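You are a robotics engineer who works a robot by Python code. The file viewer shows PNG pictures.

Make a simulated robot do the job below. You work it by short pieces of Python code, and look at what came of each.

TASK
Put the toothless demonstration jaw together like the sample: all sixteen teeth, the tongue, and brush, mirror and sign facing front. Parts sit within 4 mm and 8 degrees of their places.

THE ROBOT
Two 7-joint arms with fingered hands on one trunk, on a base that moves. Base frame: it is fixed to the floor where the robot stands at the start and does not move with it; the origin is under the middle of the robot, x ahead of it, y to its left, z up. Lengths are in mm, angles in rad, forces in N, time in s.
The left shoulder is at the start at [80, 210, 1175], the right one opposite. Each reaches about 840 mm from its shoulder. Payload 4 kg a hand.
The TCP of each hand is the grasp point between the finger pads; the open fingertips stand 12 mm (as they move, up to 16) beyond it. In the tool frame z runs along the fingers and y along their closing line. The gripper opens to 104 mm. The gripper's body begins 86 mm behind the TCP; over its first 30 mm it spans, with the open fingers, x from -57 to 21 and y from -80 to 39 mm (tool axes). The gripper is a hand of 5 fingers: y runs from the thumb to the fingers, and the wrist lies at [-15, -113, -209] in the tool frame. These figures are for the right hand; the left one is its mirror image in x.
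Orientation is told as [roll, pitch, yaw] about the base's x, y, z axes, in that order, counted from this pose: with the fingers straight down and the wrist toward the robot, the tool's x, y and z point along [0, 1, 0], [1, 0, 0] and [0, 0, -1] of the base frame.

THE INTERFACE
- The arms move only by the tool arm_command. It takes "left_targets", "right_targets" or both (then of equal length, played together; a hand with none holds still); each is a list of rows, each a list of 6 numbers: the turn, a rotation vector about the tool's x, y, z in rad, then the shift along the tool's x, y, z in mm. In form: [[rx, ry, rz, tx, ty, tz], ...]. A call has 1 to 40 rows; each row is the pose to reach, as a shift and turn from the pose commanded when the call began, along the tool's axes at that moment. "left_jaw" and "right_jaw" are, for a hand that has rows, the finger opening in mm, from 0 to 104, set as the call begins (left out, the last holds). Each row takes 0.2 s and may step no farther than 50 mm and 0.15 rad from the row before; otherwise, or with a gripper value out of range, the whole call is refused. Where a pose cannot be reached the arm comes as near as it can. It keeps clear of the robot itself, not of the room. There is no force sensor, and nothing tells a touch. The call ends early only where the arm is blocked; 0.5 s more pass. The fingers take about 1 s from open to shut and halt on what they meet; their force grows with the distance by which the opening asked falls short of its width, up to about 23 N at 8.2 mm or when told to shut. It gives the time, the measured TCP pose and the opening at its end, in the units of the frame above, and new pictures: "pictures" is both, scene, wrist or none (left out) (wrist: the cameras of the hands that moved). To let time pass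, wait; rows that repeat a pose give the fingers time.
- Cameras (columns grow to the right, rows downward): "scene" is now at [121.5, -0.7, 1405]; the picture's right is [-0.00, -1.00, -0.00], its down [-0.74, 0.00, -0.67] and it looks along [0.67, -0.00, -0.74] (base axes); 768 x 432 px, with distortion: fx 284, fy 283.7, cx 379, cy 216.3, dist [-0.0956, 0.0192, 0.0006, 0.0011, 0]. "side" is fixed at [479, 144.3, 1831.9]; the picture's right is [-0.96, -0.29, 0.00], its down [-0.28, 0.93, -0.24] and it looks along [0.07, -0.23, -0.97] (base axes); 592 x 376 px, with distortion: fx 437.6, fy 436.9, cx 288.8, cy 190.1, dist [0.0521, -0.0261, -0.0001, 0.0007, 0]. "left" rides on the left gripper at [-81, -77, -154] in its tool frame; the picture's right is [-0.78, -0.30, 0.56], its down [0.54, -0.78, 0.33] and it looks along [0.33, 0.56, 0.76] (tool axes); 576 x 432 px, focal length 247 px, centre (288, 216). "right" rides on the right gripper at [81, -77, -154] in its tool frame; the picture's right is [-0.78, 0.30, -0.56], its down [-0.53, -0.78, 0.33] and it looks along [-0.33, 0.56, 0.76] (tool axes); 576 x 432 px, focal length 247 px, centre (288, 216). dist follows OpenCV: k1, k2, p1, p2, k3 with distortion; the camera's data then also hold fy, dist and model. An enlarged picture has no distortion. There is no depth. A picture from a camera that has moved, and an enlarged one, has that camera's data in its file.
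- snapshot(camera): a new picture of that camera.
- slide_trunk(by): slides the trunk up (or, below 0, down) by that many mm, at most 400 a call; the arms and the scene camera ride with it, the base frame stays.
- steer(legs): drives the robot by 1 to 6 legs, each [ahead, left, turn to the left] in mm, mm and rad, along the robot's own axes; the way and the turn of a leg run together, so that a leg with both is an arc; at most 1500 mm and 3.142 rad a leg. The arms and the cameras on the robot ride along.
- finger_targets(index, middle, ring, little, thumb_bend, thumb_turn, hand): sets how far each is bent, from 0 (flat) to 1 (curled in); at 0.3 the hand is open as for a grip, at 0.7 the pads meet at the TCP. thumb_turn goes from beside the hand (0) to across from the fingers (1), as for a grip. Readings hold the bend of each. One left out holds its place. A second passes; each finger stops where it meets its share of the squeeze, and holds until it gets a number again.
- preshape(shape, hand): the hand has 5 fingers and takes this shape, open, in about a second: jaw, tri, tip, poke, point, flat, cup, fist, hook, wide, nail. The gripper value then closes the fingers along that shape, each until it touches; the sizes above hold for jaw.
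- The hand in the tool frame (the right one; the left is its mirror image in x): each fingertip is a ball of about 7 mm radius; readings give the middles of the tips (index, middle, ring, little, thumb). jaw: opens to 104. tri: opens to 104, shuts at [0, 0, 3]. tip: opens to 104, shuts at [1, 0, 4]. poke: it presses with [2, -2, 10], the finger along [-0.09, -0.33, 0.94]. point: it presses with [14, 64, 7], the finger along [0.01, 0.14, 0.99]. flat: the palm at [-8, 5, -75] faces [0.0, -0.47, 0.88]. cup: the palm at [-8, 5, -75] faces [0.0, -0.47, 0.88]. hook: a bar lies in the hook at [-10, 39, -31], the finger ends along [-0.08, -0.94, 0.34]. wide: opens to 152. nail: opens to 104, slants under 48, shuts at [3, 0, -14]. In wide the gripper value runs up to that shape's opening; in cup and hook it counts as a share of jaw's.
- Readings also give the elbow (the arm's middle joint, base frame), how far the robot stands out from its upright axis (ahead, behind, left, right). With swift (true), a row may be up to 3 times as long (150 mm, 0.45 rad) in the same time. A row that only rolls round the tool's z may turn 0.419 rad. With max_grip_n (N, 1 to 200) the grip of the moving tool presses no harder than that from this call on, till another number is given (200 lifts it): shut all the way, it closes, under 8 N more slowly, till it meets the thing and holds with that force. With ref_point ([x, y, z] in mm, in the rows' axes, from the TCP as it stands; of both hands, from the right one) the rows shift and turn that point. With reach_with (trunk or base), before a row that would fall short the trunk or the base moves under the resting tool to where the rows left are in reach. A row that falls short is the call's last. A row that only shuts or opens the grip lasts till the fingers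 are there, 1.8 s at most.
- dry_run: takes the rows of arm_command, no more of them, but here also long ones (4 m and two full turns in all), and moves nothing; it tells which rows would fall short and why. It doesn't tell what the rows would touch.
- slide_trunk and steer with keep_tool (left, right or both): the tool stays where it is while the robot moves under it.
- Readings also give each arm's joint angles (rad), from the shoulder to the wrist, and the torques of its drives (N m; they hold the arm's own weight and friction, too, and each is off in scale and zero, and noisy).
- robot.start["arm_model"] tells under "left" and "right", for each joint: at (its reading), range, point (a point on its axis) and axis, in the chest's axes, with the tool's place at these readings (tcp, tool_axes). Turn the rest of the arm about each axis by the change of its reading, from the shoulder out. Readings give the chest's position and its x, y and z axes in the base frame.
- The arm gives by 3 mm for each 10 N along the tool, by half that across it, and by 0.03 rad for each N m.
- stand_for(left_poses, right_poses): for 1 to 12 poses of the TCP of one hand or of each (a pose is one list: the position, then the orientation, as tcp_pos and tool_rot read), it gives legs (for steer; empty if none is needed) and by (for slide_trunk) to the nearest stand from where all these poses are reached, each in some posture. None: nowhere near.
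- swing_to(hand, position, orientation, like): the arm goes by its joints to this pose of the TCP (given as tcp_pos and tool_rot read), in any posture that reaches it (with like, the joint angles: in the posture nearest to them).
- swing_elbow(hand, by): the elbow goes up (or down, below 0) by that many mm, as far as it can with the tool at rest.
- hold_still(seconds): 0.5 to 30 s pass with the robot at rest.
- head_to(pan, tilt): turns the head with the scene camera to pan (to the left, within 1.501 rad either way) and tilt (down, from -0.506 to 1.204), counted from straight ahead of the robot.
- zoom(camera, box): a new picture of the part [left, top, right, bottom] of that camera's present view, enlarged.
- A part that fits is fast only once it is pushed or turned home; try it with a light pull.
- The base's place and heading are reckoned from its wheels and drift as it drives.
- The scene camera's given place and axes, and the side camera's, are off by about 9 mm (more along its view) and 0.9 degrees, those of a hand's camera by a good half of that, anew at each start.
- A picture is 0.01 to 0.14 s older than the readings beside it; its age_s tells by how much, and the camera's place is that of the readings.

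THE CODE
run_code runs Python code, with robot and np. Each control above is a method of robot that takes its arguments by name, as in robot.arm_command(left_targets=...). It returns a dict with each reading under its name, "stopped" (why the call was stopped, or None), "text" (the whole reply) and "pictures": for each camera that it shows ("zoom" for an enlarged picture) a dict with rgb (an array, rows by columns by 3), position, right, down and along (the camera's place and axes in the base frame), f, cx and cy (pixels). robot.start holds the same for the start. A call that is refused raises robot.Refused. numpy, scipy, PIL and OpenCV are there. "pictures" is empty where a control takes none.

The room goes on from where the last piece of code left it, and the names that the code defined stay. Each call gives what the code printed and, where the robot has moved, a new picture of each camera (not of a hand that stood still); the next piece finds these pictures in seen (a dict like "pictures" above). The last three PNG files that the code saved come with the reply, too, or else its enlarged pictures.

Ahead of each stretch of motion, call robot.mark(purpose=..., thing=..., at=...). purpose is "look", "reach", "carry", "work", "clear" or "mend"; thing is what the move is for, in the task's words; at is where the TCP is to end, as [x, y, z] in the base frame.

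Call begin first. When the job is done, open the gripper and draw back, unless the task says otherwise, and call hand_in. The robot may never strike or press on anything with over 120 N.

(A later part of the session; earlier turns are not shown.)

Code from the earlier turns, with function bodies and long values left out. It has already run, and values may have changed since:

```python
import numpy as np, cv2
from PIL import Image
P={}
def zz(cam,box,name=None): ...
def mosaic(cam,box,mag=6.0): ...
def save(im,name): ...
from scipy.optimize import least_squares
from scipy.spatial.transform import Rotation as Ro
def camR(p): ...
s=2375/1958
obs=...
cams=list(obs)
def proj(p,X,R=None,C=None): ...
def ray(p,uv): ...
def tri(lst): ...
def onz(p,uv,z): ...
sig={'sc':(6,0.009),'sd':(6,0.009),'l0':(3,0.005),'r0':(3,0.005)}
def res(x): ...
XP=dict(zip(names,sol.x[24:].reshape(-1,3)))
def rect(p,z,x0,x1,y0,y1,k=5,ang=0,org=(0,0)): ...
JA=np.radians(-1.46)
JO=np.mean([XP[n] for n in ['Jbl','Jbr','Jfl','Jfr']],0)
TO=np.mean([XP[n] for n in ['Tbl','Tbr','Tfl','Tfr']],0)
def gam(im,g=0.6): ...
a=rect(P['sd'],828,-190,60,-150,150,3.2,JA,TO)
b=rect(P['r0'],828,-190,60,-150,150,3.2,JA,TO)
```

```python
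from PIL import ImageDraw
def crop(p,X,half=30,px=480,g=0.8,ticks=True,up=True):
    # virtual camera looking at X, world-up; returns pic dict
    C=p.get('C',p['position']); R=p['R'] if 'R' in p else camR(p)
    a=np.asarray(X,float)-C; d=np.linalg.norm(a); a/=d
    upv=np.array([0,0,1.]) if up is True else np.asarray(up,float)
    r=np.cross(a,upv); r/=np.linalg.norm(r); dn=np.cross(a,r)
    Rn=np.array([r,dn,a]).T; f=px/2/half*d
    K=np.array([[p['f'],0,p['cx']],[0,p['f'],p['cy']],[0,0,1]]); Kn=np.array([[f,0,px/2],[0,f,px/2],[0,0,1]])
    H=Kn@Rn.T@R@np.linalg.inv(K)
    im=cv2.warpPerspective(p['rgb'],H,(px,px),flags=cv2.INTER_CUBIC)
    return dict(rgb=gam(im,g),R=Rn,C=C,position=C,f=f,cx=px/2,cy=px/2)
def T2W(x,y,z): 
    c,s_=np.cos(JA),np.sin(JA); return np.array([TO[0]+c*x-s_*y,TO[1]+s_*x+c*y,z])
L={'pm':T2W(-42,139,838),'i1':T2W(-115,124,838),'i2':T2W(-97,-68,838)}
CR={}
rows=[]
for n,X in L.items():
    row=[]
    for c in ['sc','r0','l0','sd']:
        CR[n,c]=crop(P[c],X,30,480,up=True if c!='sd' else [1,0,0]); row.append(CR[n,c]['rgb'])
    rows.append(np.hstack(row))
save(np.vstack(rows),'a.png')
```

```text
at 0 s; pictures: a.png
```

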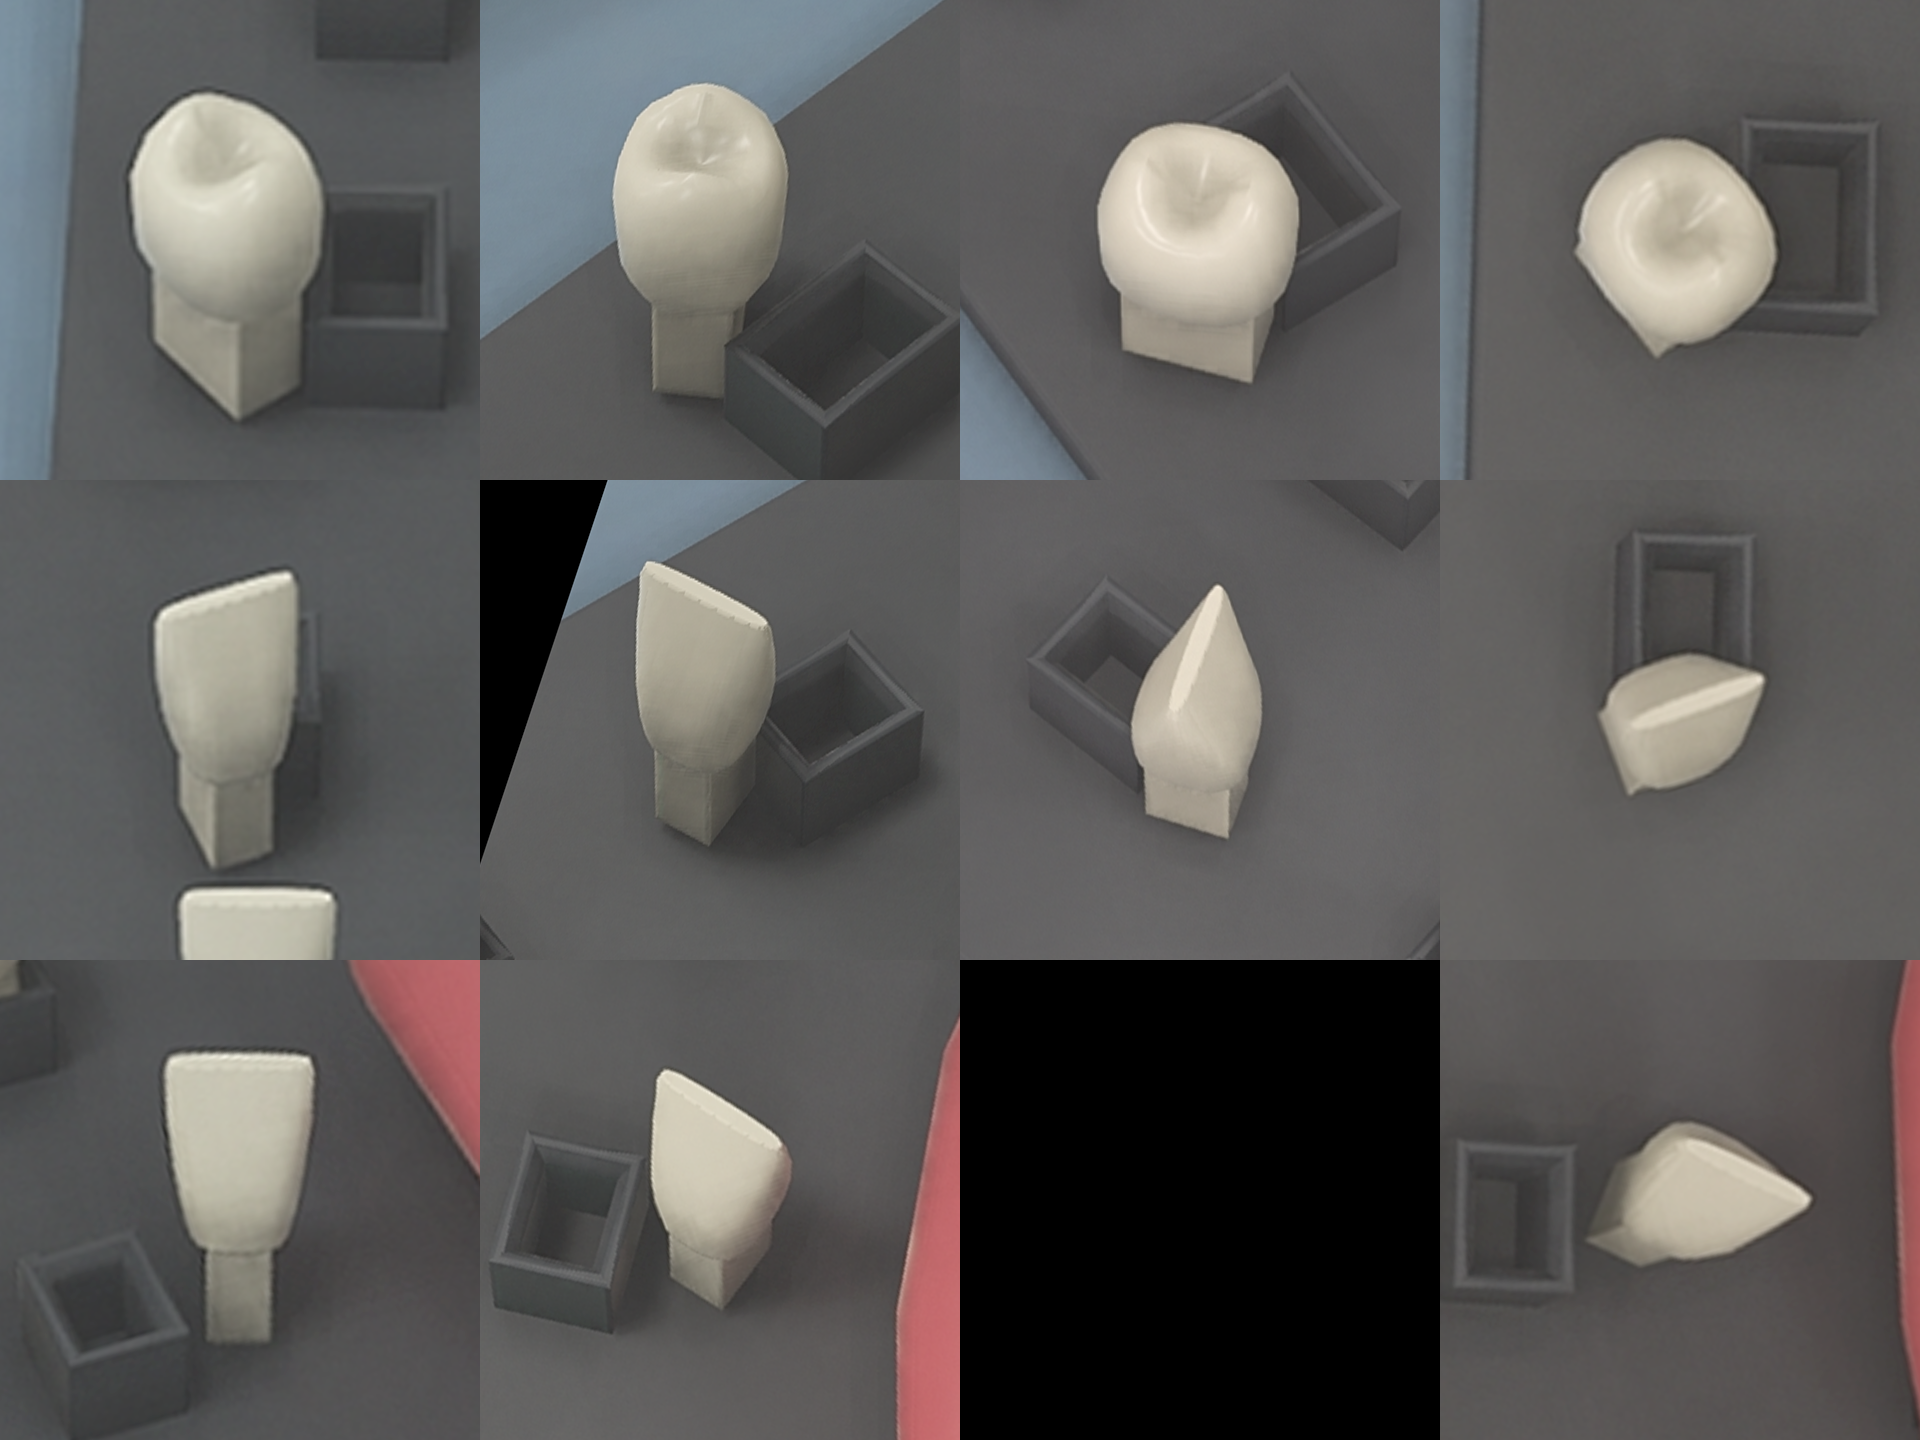

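```python
def T(n,**k):
    off={'sc':0,'r0':480,'l0':960,'sd':1440}; oy={'pm':0,'i1':480,'i2':960}[n]
    lst=[(CR[n,c],(u-off[c],v-oy)) for c,(u,v) in k.items()]
    X=tri(lst); return X,[np.round(proj(p,X)-uv,1) for p,uv in lst]
a=T('pm',sc=(239,421),r0=(653,390),l0=(1252,382),sd=(1658,358)); print(a)
b=T('pm',sc=(154,341),l0=(1122,349),sd=(1574,251)); print(b)
c=onz(CR['pm','sc'],np.array((303,380)),a[0][2]); print(c)
print(np.linalg.norm(a[0]-b[0]),np.linalg.norm(a[0]-c),np.degrees(np.arctan2(*(b[0]-a[0])[[1,0]])))
a=T('i1',sc=(216,869),r0=(655,816),l0=(1228,838),sd=(1632,796)); print(a)
b=T('i1',sc=(273,851),r0=(709,847)); print(b)
c=T('i1',sc=(178,803),l0=(1146,814),sd=(1599,713)); print(c)
print(np.linalg.norm(a[0]-b[0]),np.linalg.norm(a[0]-c[0]),np.degrees(np.arctan2(*(c[0]-a[0])[[1,0]])))
e1=T('i1',sc=(160,617),r0=(646,566),l0=(1176,712),sd=(1634,726));e2=T('i1',sc=(294,574),r0=(768,625),l0=(1219,587),sd=(1765,678));print(e1,e2,np.degrees(np.arctan2(*(e1[0]-e2[0])[[1,0]]))-90,np.linalg.norm(e1[0]-e2[0]))
a=T('i2',sc=(206,1341),r0=(670,1278),sd=(1587,1239)); b=T('i2',sc=(271,1341),r0=(723,1310),sd=(1641,1266)); print(a,b,np.linalg.norm(a[0]-b[0]))
e1=T('i2',sc=(167,1058),r0=(661,1072),sd=(1682,1141));e2=T('i2',sc=(312,1060),r0=(782,1147),sd=(1811,1200));print(e1,e2,np.degrees(np.arctan2(*(e1[0]-e2[0])[[1,0]]))-90,np.linalg.norm(e1[0]-e2[0]))
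# sample close-ups
save(np.vstack([np.hstack([crop(P['sc'],X,45,640)['rgb'] for X in [(620,575,870),(660,520,870),(740,490,870)]]),np.hstack([crop(P['l0'],X,45,640)['rgb'] for X in [(620,575,870),(660,640,870),(740,660,870)]])]),'a.png')
```

```text
(array([660.48,   7.8 , 817.58]), [array([-0.8, -2. ]), array([2. , 1.1]), array([0. , 0.4]), array([-1.,  2.])])
(array([674.35,  18.52, 817.09]), [array([ 1.2, -0.4]), array([-0.4,  0.1]), array([-0.9,  0.4])])
[667.23  -0.35 817.58]
17.529522349039294 10.583683979421956 37.69858989515556
(array([591.12,  -2.02, 818.19]), [array([-2.1, -2.1]), array([1.3, 2.4]), array([ 1.1, -1.3]), array([-2.1,  1.4])])
(array([593.93,  -9.51, 817.89]), [array([-0.5, -0.7]), array([-0.2,  0.8])])
(array([601.69,   2.21, 818.08]), [array([1.6, 0.2]), array([-1. , -1.4]), array([-2.1,  1.4])])
8.005658386450886 11.37822342180191 21.822401418816995
(array([594.78,   4.22, 862.86]), [array([ 0.8, -1.7]), array([-0.8,  2.2]), array([-1.6, -1.6]), array([-1.9,  1.7])]) (array([601.06, -11.89, 863.2 ]), [array([-1.6, -1.3]), array([-0.4,  2.8]), array([ 0.3, -2.6]), array([-1.9,  0.6])]) 21.30070649317092 17.29371218989653
(array([ 608.9 , -192.1 ,  817.27]), [array([ 1. , -1.4]), array([ 1.8, -0.7]), array([-3.2,  1.7])]) (array([ 605.91, -199.67,  817.05]), [array([ 0.1, -0.9]), array([0.8, 0.3]), array([-1.3,  0.5])]) 8.143093003131861
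(array([ 615.91, -189.72,  862.74]), [array([-1.1,  0.6]), array([-0.2,  0.1]), array([ 1.4, -0.2])]) (array([ 609.25, -206.14,  862.67]), [array([-1. , -1.4]), array([1.5, 1.3]), array([-1.2,  0.5])]) -22.076787797088755 17.718827860270963
at 0 s; pictures: a.png
```

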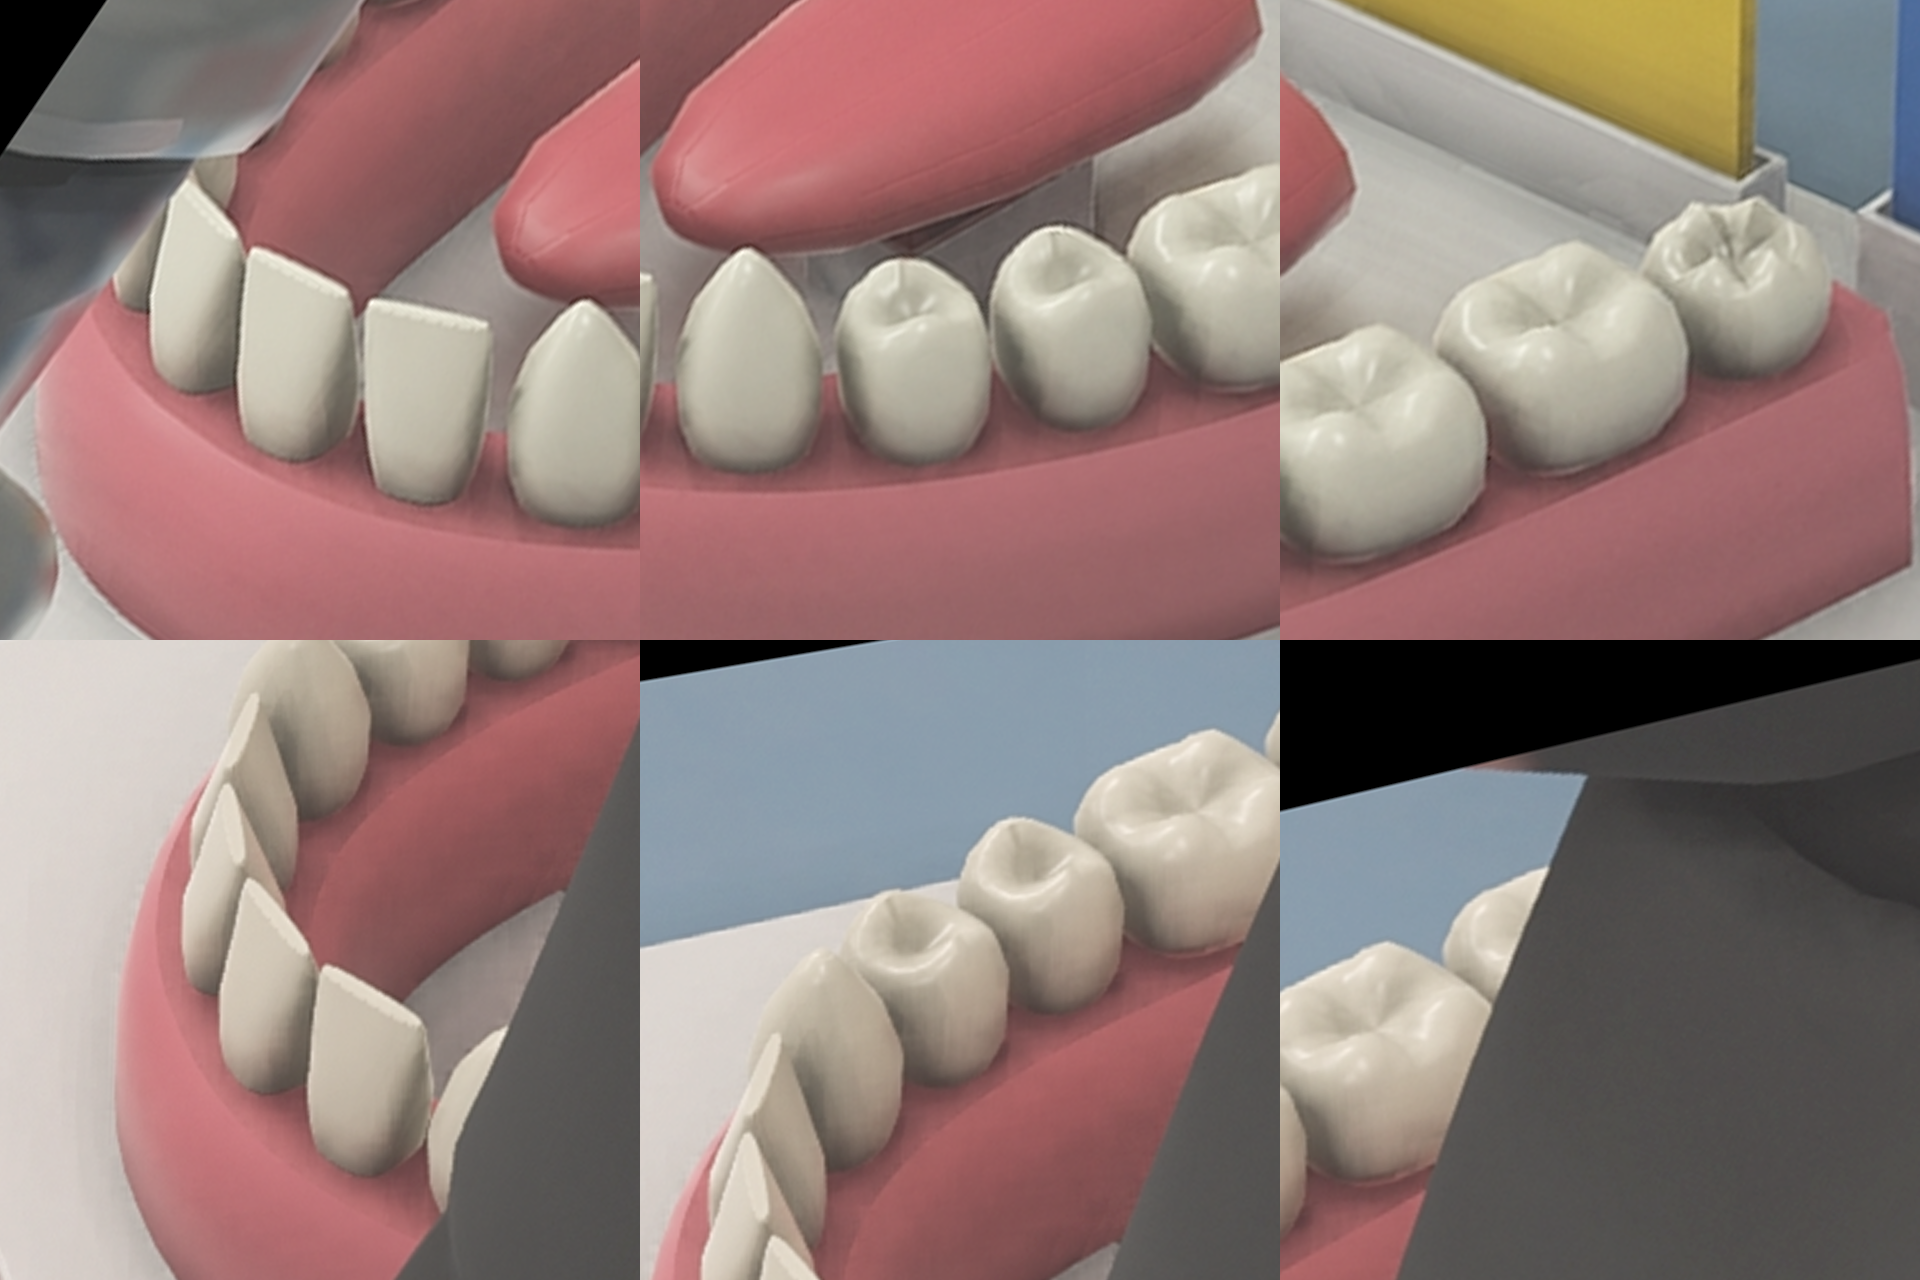

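```python
from scipy.ndimage import map_coordinates, gaussian_filter1d
def Rz(a): c,s_=np.cos(a),np.sin(a); return np.array([[c,-s_,0],[s_,c,0],[0,0,1.]])
# model: dict of named scalars
M=dict(jx=JO[0],jy=JO[1],ja=JA,jz=856.,tx=TO[0],ty=TO[1],ta=JA,tz=815.,jpz=-35.,jpw=135.,jpl=135.,tpw=160.,tpl=200.,jpx=0.)
SN=['I1','I2','C','P1','P2','M1','M2','W']; KIND=dict(I1='I',I2='I',C='C',P1='P',P2='P',M1='M',M2='M',W='W')
cs={'W':[(796,249),(845,256),(836,323),(785,315)],'M2':[(766,346),(835,360),(818,444),(749,430)],'M1':[(740,462),(809,478),(786,562),(718,545)],'P2':[(709,578),(771,600),(755,640),(693,617)],'P1':[(679,649),(738,682),(717,719),(658,686)],'C':[(652,715),(686,749),(650,787),(616,753)],'I2':[(596,770),(617,811),(586,828),(565,786)],'I1':[(538,799),(545,845),(511,851),(504,803)]}
for n,c in cs.items():
    c=np.array(c,float); q=np.stack([(490-c[:,1])/3.5,(490-c[:,0])/3.5],1); m=q.mean(0)
    nn=(q[0]-q[1]+q[3]-q[2])/2; tt=(q[0]-q[3]+q[1]-q[2])/2
    M[n+'x'],M[n+'y'],M[n+'a']=m[0],m[1],np.arctan2(nn[1],nn[0]); M[KIND[n]+'d']=np.linalg.norm(nn); M[KIND[n]+'w']=np.linalg.norm(tt)
def sock(M,n,side):
    sg=1 if side=='R' else -1
    return np.array([M['jx'],M['jy'],M['jz']])+Rz(M['ja'])@np.array([M[n+'x'],sg*M[n+'y'],0]), M['ja']+sg*M[n+'a']
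def rectsegs(c,a,d,w,pol):
    R=Rz(a); q=[c+R@np.array([sx*d/2,sy*w/2,0]) for sx,sy in [(1,1),(-1,1),(-1,-1),(1,-1)]]  # ccw from above
    return [(q[i],q[(i+1)%4],pol) for i in range(4)]
def segs(M):
    S=[]
    for n in SN:
        for sd in 'RL':
            c,a=sock(M,n,sd); S+=rectsegs(c,a,M[KIND[n]+'d'],M[KIND[n]+'w'],1)   # pol 1: outside is brighter
    # tray's far edge, and side edges (top), against the table
    S+=rectsegs(np.array([M['tx'],M['ty'],M['tz']]),M['ta'],2*M['tpl'],2*M['tpw'],2)
    return S
def samples(M,step=2.0):
    out=[]
    for i,(a,b,pol) in enumerate(segs(M)):
        Ln=np.linalg.norm(b-a); n=int(max(3,min(25,Ln/step)))
        for t in np.linspace(0.2 if Ln<40 else 0.05,0.8 if Ln<40 else 0.95,n): out.append((i,t))
    return np.array(out)
def lum(p):
    if 'L' not in p: p['L']=cv2.GaussianBlur(p['rgb'].astype(np.float32),(0,0),0.8)
    return p['L']
def findedges(p,M,smp,rng_mm=1.5,thr=4):
    S=segs(M); A=np.array([s_[0] for s_ in S]); B=np.array([s_[1] for s_ in S]); pol=np.array([s_[2] for s_ in S])
    i=smp[:,0].astype(int); t=smp[:,1:2]; X=A[i]*(1-t)+B[i]*t; d=B[i]-A[i]; d/=np.linalg.norm(d,axis=1,keepdims=True)
    out=np.cross(d,[0,0,1.]); u=proj(p,X); du=proj(p,X+d)-u; do=proj(p,X+out)-u
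    nrm=np.stack([du[:,1],-du[:,0]],1); nrm/=np.linalg.norm(nrm,axis=1,keepdims=True); nrm*=np.sign((nrm*do).sum(1))[:,None]
    depth=(X-p['C'])@p['R'][:,2]; k=int(max(3,np.median(p['f']/np.abs(depth))*rng_mm))+2
    ss=np.arange(-k,k+0.01,0.5); pts=u[:,None]+nrm[:,None]*ss[None,:,None]
    Lm=lum(p); H,W=Lm.shape[:2]
    ok=(depth>50)&(pts[...,0].min(1)>3)&(pts[...,0].max(1)<W-4)&(pts[...,1].min(1)>3)&(pts[...,1].max(1)<H-4)
    col=cv2.remap(Lm,pts[...,0].astype(np.float32),pts[...,1].astype(np.float32),cv2.INTER_CUBIC)
    ch=np.where((pol[i]==1)[:,None],col[...,0],col[...,2]); g=np.gradient(ch,axis=1)*2
    j=g[:,2:-2].argmax(1)+2; r=np.arange(len(j)); g0,g1,g2=g[r,j-1],g[r,j],g[r,j+1]
    off=ss[j]+0.5*np.clip(0.5*(g0-g2)/np.minimum(g0-2*g1+g2,-1e-6),-1,1)
    co=col[r,np.minimum(j+7,len(ss)-1)]; ci=col[r,np.maximum(j-7,0)]
    pink=(co[:,0]>1.4*co[:,1])&(ci[:,0]>1.25*ci[:,1])&(co[:,0]>110)
    blue=(co[:,2]>1.15*co[:,0])&(ci.max(1)<115)&(ci[:,2]<1.3*ci[:,0])
    vis=((p['C']-X)*out).sum(1)<0
    ok&=(g1>thr)&np.where(pol[i]==1,pink,blue&vis)&(j>2)&(j<len(ss)-3)
    return dict(smp=smp[ok],uv=(u+nrm*off[:,None])[ok],n=nrm[ok])
def eres(p,S,e,R=None,C=None):
    A=np.array([s_[0] for s_ in S]); B=np.array([s_[1] for s_ in S]); i=e['smp'][:,0].astype(int); t=e['smp'][:,1:2]
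    return ((proj(p,A[i]*(1-t)+B[i]*t,R,C)-e['uv'])*e['n']).sum(1)
def screws(M):
    o={}
    for n,sx,sy in [('bl',1,1),('br',1,-1),('fl',-1,1),('fr',-1,-1)]:
        o['J'+n]=np.array([M['jx'],M['jy'],M['jz']])+Rz(M['ja'])@np.array([M['jpx']+sx*M['jsl'],sy*M['jsw'],M['jsz']])
        o['T'+n]=np.array([M['tx'],M['ty'],M['tz']])+Rz(M['ta'])@np.array([sx*M['tsl'],sy*M['tsw'],M['tsz']])
    return o
M.update(jsl=128,jsw=128,jsz=-34,tsl=193.8,tsw=153.2,tsz=1.0)
smp=samples(M)
free=[k for k in M if k not in('jpz','jpw','jpl','jpx','tsz')]
for it in range(3):
    E={c:findedges(P[c],M,smp,[2,1.2,1.0][it]) for c in cams}
    def res(x):
        m=dict(M); m.update(zip(free,x[24:24+len(free)])); S=segs(m); sc=screws(m); ex=x[24+len(free):].reshape(-1,3); sc.update(zip(['Sl','Sr'],ex)); r=[]
        for i,c in enumerate(cams):
            d=x[6*i:6*i+6]; R=Ro.from_rotvec(d[3:]).as_matrix()@camR(P[c]); C=P[c]['position']+d[:3]
            r.append(eres(P[c],S,E[c],R,C)/1.5)
            for n,uv in obs[c].items():
                if n in sc: r.append((proj(P[c],sc[n],R,C)-uv)/1.0)
            r+=[d[:3]/sig[c][0],d[3:]/sig[c][1]]
        return np.concatenate(r)
    x0=np.r_[np.concatenate([np.r_[P[c]['C']-P[c]['position'],Ro.from_matrix(P[c]['R']@camR(P[c]).T).as_rotvec()] for c in cams]),[M[k] for k in free],XP['Sl'],XP['Sr']]
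    sol=least_squares(res,x0,x_scale='jac',loss='soft_l1',f_scale=1.0,max_nfev=25)
    M.update(zip(free,sol.x[24:24+len(free)]))
    for i,c in enumerate(cams):
        d=sol.x[6*i:6*i+6]; P[c]['R']=Ro.from_rotvec(d[3:]).as_matrix()@camR(P[c]); P[c]['C']=P[c]['position']+d[:3]
        print(c,len(E[c]['uv']),d[:3],np.degrees(d[3:]),np.median(np.abs(eres(P[c],segs(M),E[c]))))
print({k:round(float(np.degrees(v) if k.endswith('a') else v),2) for k,v in M.items()})
```

```text
sc 526 [1.73 4.07 4.49] [ 0.17 -0.1   0.22] 0.1878072761667111
sd 349 [ 1.    0.83 -3.66] [ 0.3  -0.32 -0.39] 0.16807411812202838
l0 502 [ 1.8   0.23 -5.66] [-0.21 -0.03  0.32] 0.2154852652093487
r0 44 [-3.25 -1.41  4.73] [-0.03 -0.49 -0.02] 0.11565254980170586
sc 548 [1.23 3.71 4.76] [ 0.15 -0.12  0.22] 0.17624929776073472
sd 370 [ 0.3   0.56 -2.86] [ 0.29 -0.37 -0.4 ] 0.16587114977856088
l0 503 [ 1.53  0.05 -5.58] [-0.23 -0.09  0.32] 0.19037758880983138
r0 54 [-2.13 -1.03  3.81] [-0.06 -0.53 -0.04] 0.2411972034379503
sc 549 [1.46 3.9  4.61] [ 0.15 -0.12  0.21] 0.17365229417805308
sd 370 [ 0.79  0.72 -3.21] [ 0.29 -0.34 -0.4 ] 0.16102825089030198
l0 503 [ 1.53  0.1  -5.72] [-0.23 -0.09  0.32] 0.1888528457429216
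r0 52 [-2.49 -1.18  4.24] [-0.05 -0.51 -0.03] 0.33244270509452556
{'jx': 659.09, 'jy': 224.34, 'ja': -1.42, 'jz': 856.6, 'tx': 711.59, 'ty': -132.66, 'ta': -1.41, 'tz': 815.02, 'jpz': -35.0, 'jpw': 135.0, 'jpl': 135.0, 'tpw': 162.48, 'tpl': 202.54, 'jpx': 0.0, 'Wx': 58.41, 'Wy': -92.72, 'Wa': 79.01, 'Wd': 15.06, 'Ww': 19.5, 'M2x': 27.24, 'M2y': -86.33, 'M2a': 77.84, 'Md': 20.11, 'Mw': 24.56, 'M1x': -6.45, 'M1y': -78.2, 'M1a': 74.69, 'P2x': -34.17, 'P2y': -69.32, 'P2a': 69.12, 'Pd': 19.29, 'Pw': 12.41, 'P1x': -55.59, 'P1y': -59.54, 'P1a': 60.79, 'Cx': -74.55, 'Cy': -46.14, 'Ca': 47.58, 'Cd': 14.15, 'Cw': 14.44, 'I2x': -88.45, 'I2y': -29.21, 'I2a': 30.86, 'Id': 13.38, 'Iw': 9.94, 'I1x': -95.58, 'I1y': -10.15, 'I1a': 10.47, 'jsl': 127.94, 'jsw': 128.09, 'jsz': -34.2, 'tsl': 194.22, 'tsw': 153.05, 'tsz': 1.0}
at 0 s; pictures: none, as the robot has not moved
```

```python
def Tw(x,y,z): return np.array([M['tx'],M['ty'],M['tz']])+Rz(M['ta'])@np.array([x,y,z],float)
def Jw(x,y,z): return np.array([M['jx'],M['jy'],M['jz']])+Rz(M['ja'])@np.array([x,y,z],float)
def w2T(X): return (np.asarray(X)-[M['tx'],M['ty'],M['tz']])@Rz(M['ta'])
def w2J(X): return (np.asarray(X)-[M['jx'],M['jy'],M['jz']])@Rz(M['ja'])
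def gridim(im,x0,x1,y0,y1,k,step=10):
    I=Image.fromarray(im); d=ImageDraw.Draw(I)
    for x in np.arange(np.ceil(x0/step)*step,x1,step):
        d.text((2,(x1-x)*k-5),str(int(x)),fill=(255,255,0))
        for y in np.arange(np.ceil(y0/step)*step,y1,step):
            u,v=(y1-y)*k,(x1-x)*k; d.line([u-2,v,u+2,v],fill=(255,0,0)); d.line([u,v-2,u,v+2],fill=(255,0,0))
    for y in np.arange(np.ceil(y0/step)*step,y1,step): d.text(((y1-y)*k-8,2),str(int(y)),fill=(255,255,0))
    return np.array(I)
def rT(c,z,x0,x1,y0,y1,k,g=0.55): return gridim(gam(rect(P[c] if isinstance(c,str) else c,M['tz']+z,x0,x1,y0,y1,k,M['ta'],(M['tx'],M['ty'])),g),x0,x1,y0,y1,k)
def rJ(c,z,x0,x1,y0,y1,k,g=1): return gridim(gam(rect(P[c] if isinstance(c,str) else c,M['jz']+z,x0,x1,y0,y1,k,M['ja'],(M['jx'],M['jy'])),g),x0,x1,y0,y1,k)
save(np.vstack([rT(c,15.5,-115,-15,-70,145,6) for c in ['sd','r0','l0']]),'a.png')
```

```text
at 0 s; pictures: a.png
```

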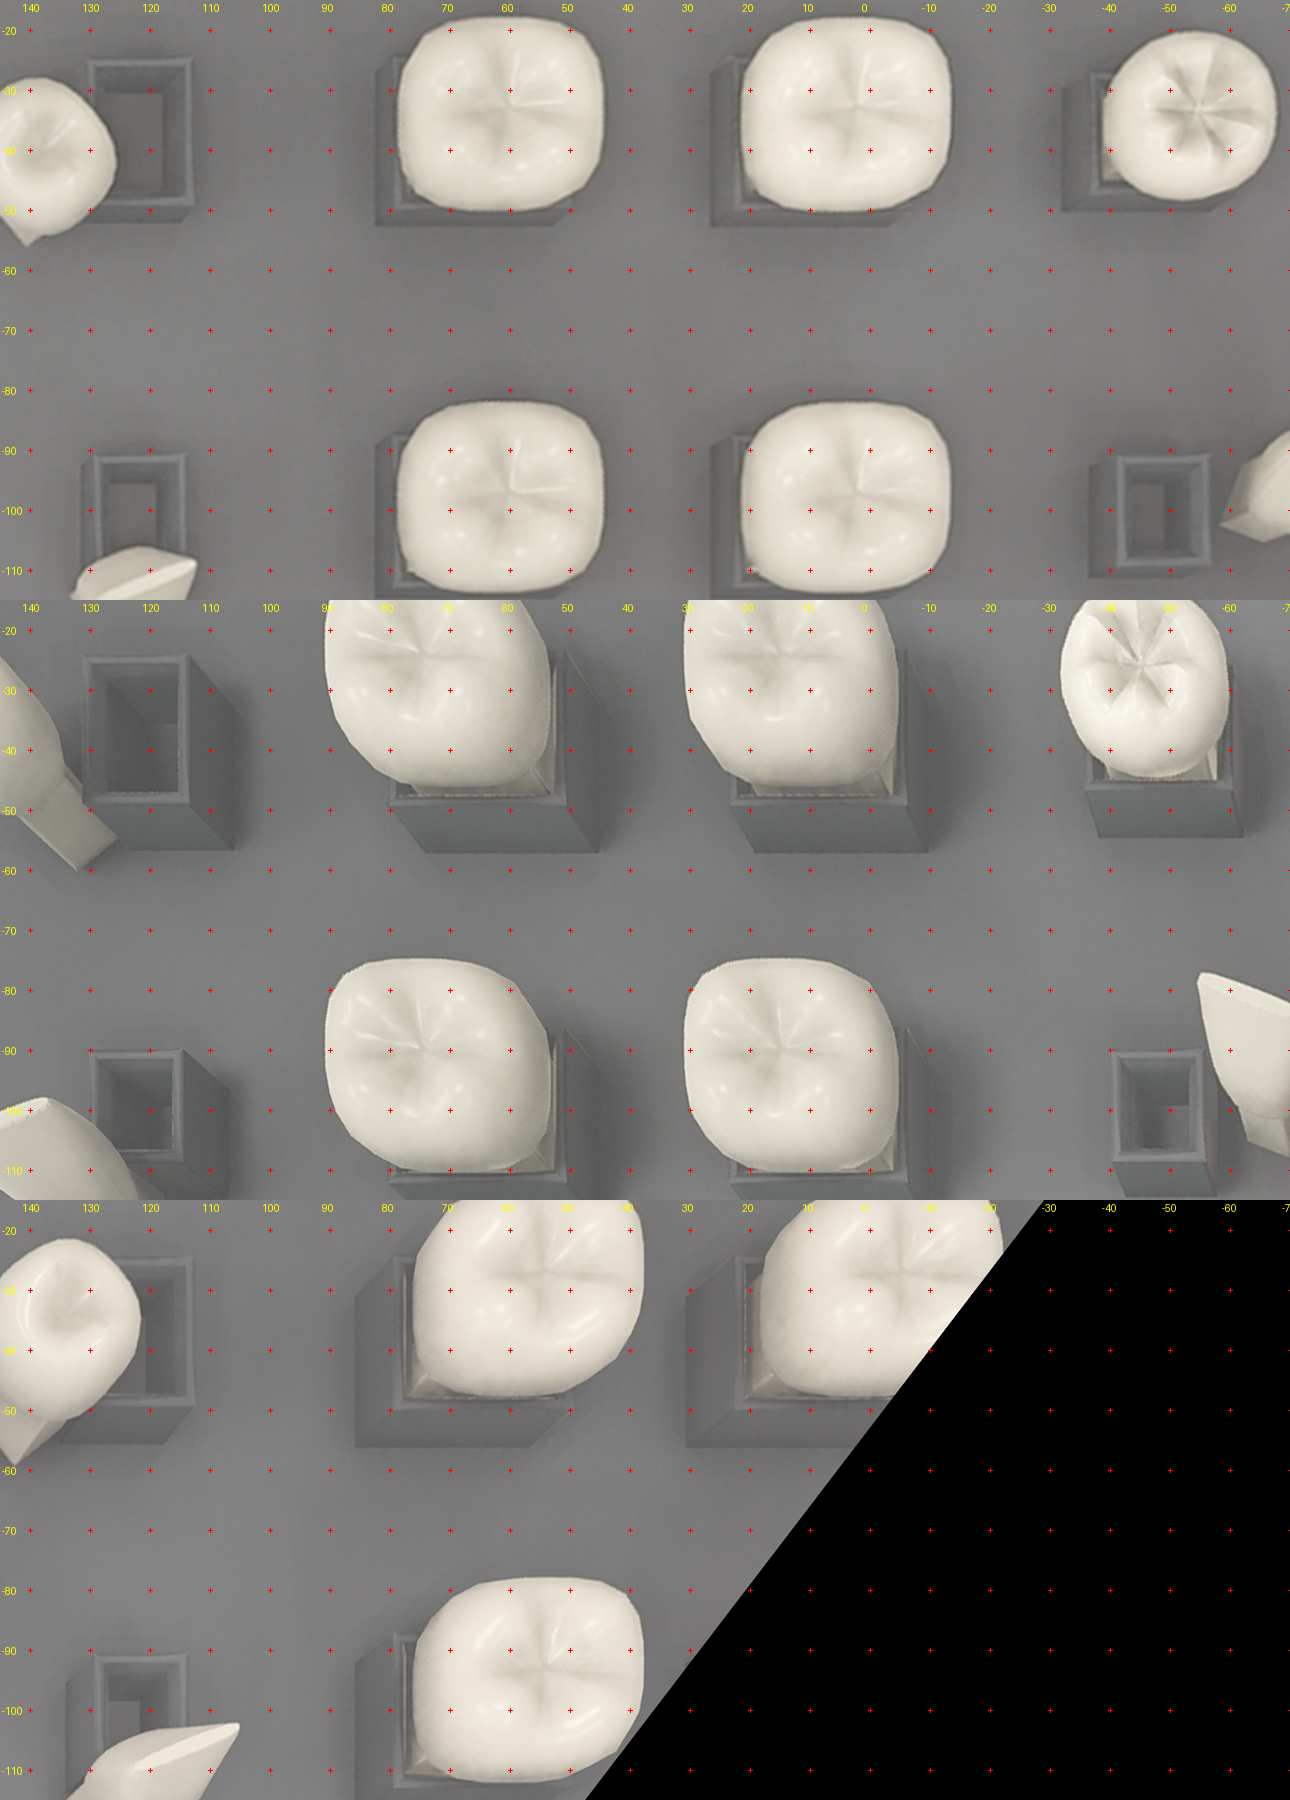

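```python
save(np.vstack([rJ(c,-5.5,90,125,-115,115,7) for c in ['sd','l0','sc']]+[rJ(c,-17,90,125,-115,115,7) for c in ['sd','l0','sc']]),'a.png')
save(np.hstack([rJ(c,-17.5,-25,30,-25,25,9) for c in ['sd','l0','sc']]),'b.png')
rows=[]
for X,h in [(Tw(-115,-117,25),65),(Tw(150,-85,120),135),(Tw(150,70,55),75)]:
    rows.append(np.hstack([crop(P[c],X,h,600,0.7,up=True if c!='sd' else [1,0,0])['rgb'] for c in ['sc','r0','sd']]))
save(np.vstack(rows),'c.png')
```

```text
at 0 s; pictures: a.png, b.png, c.png
```

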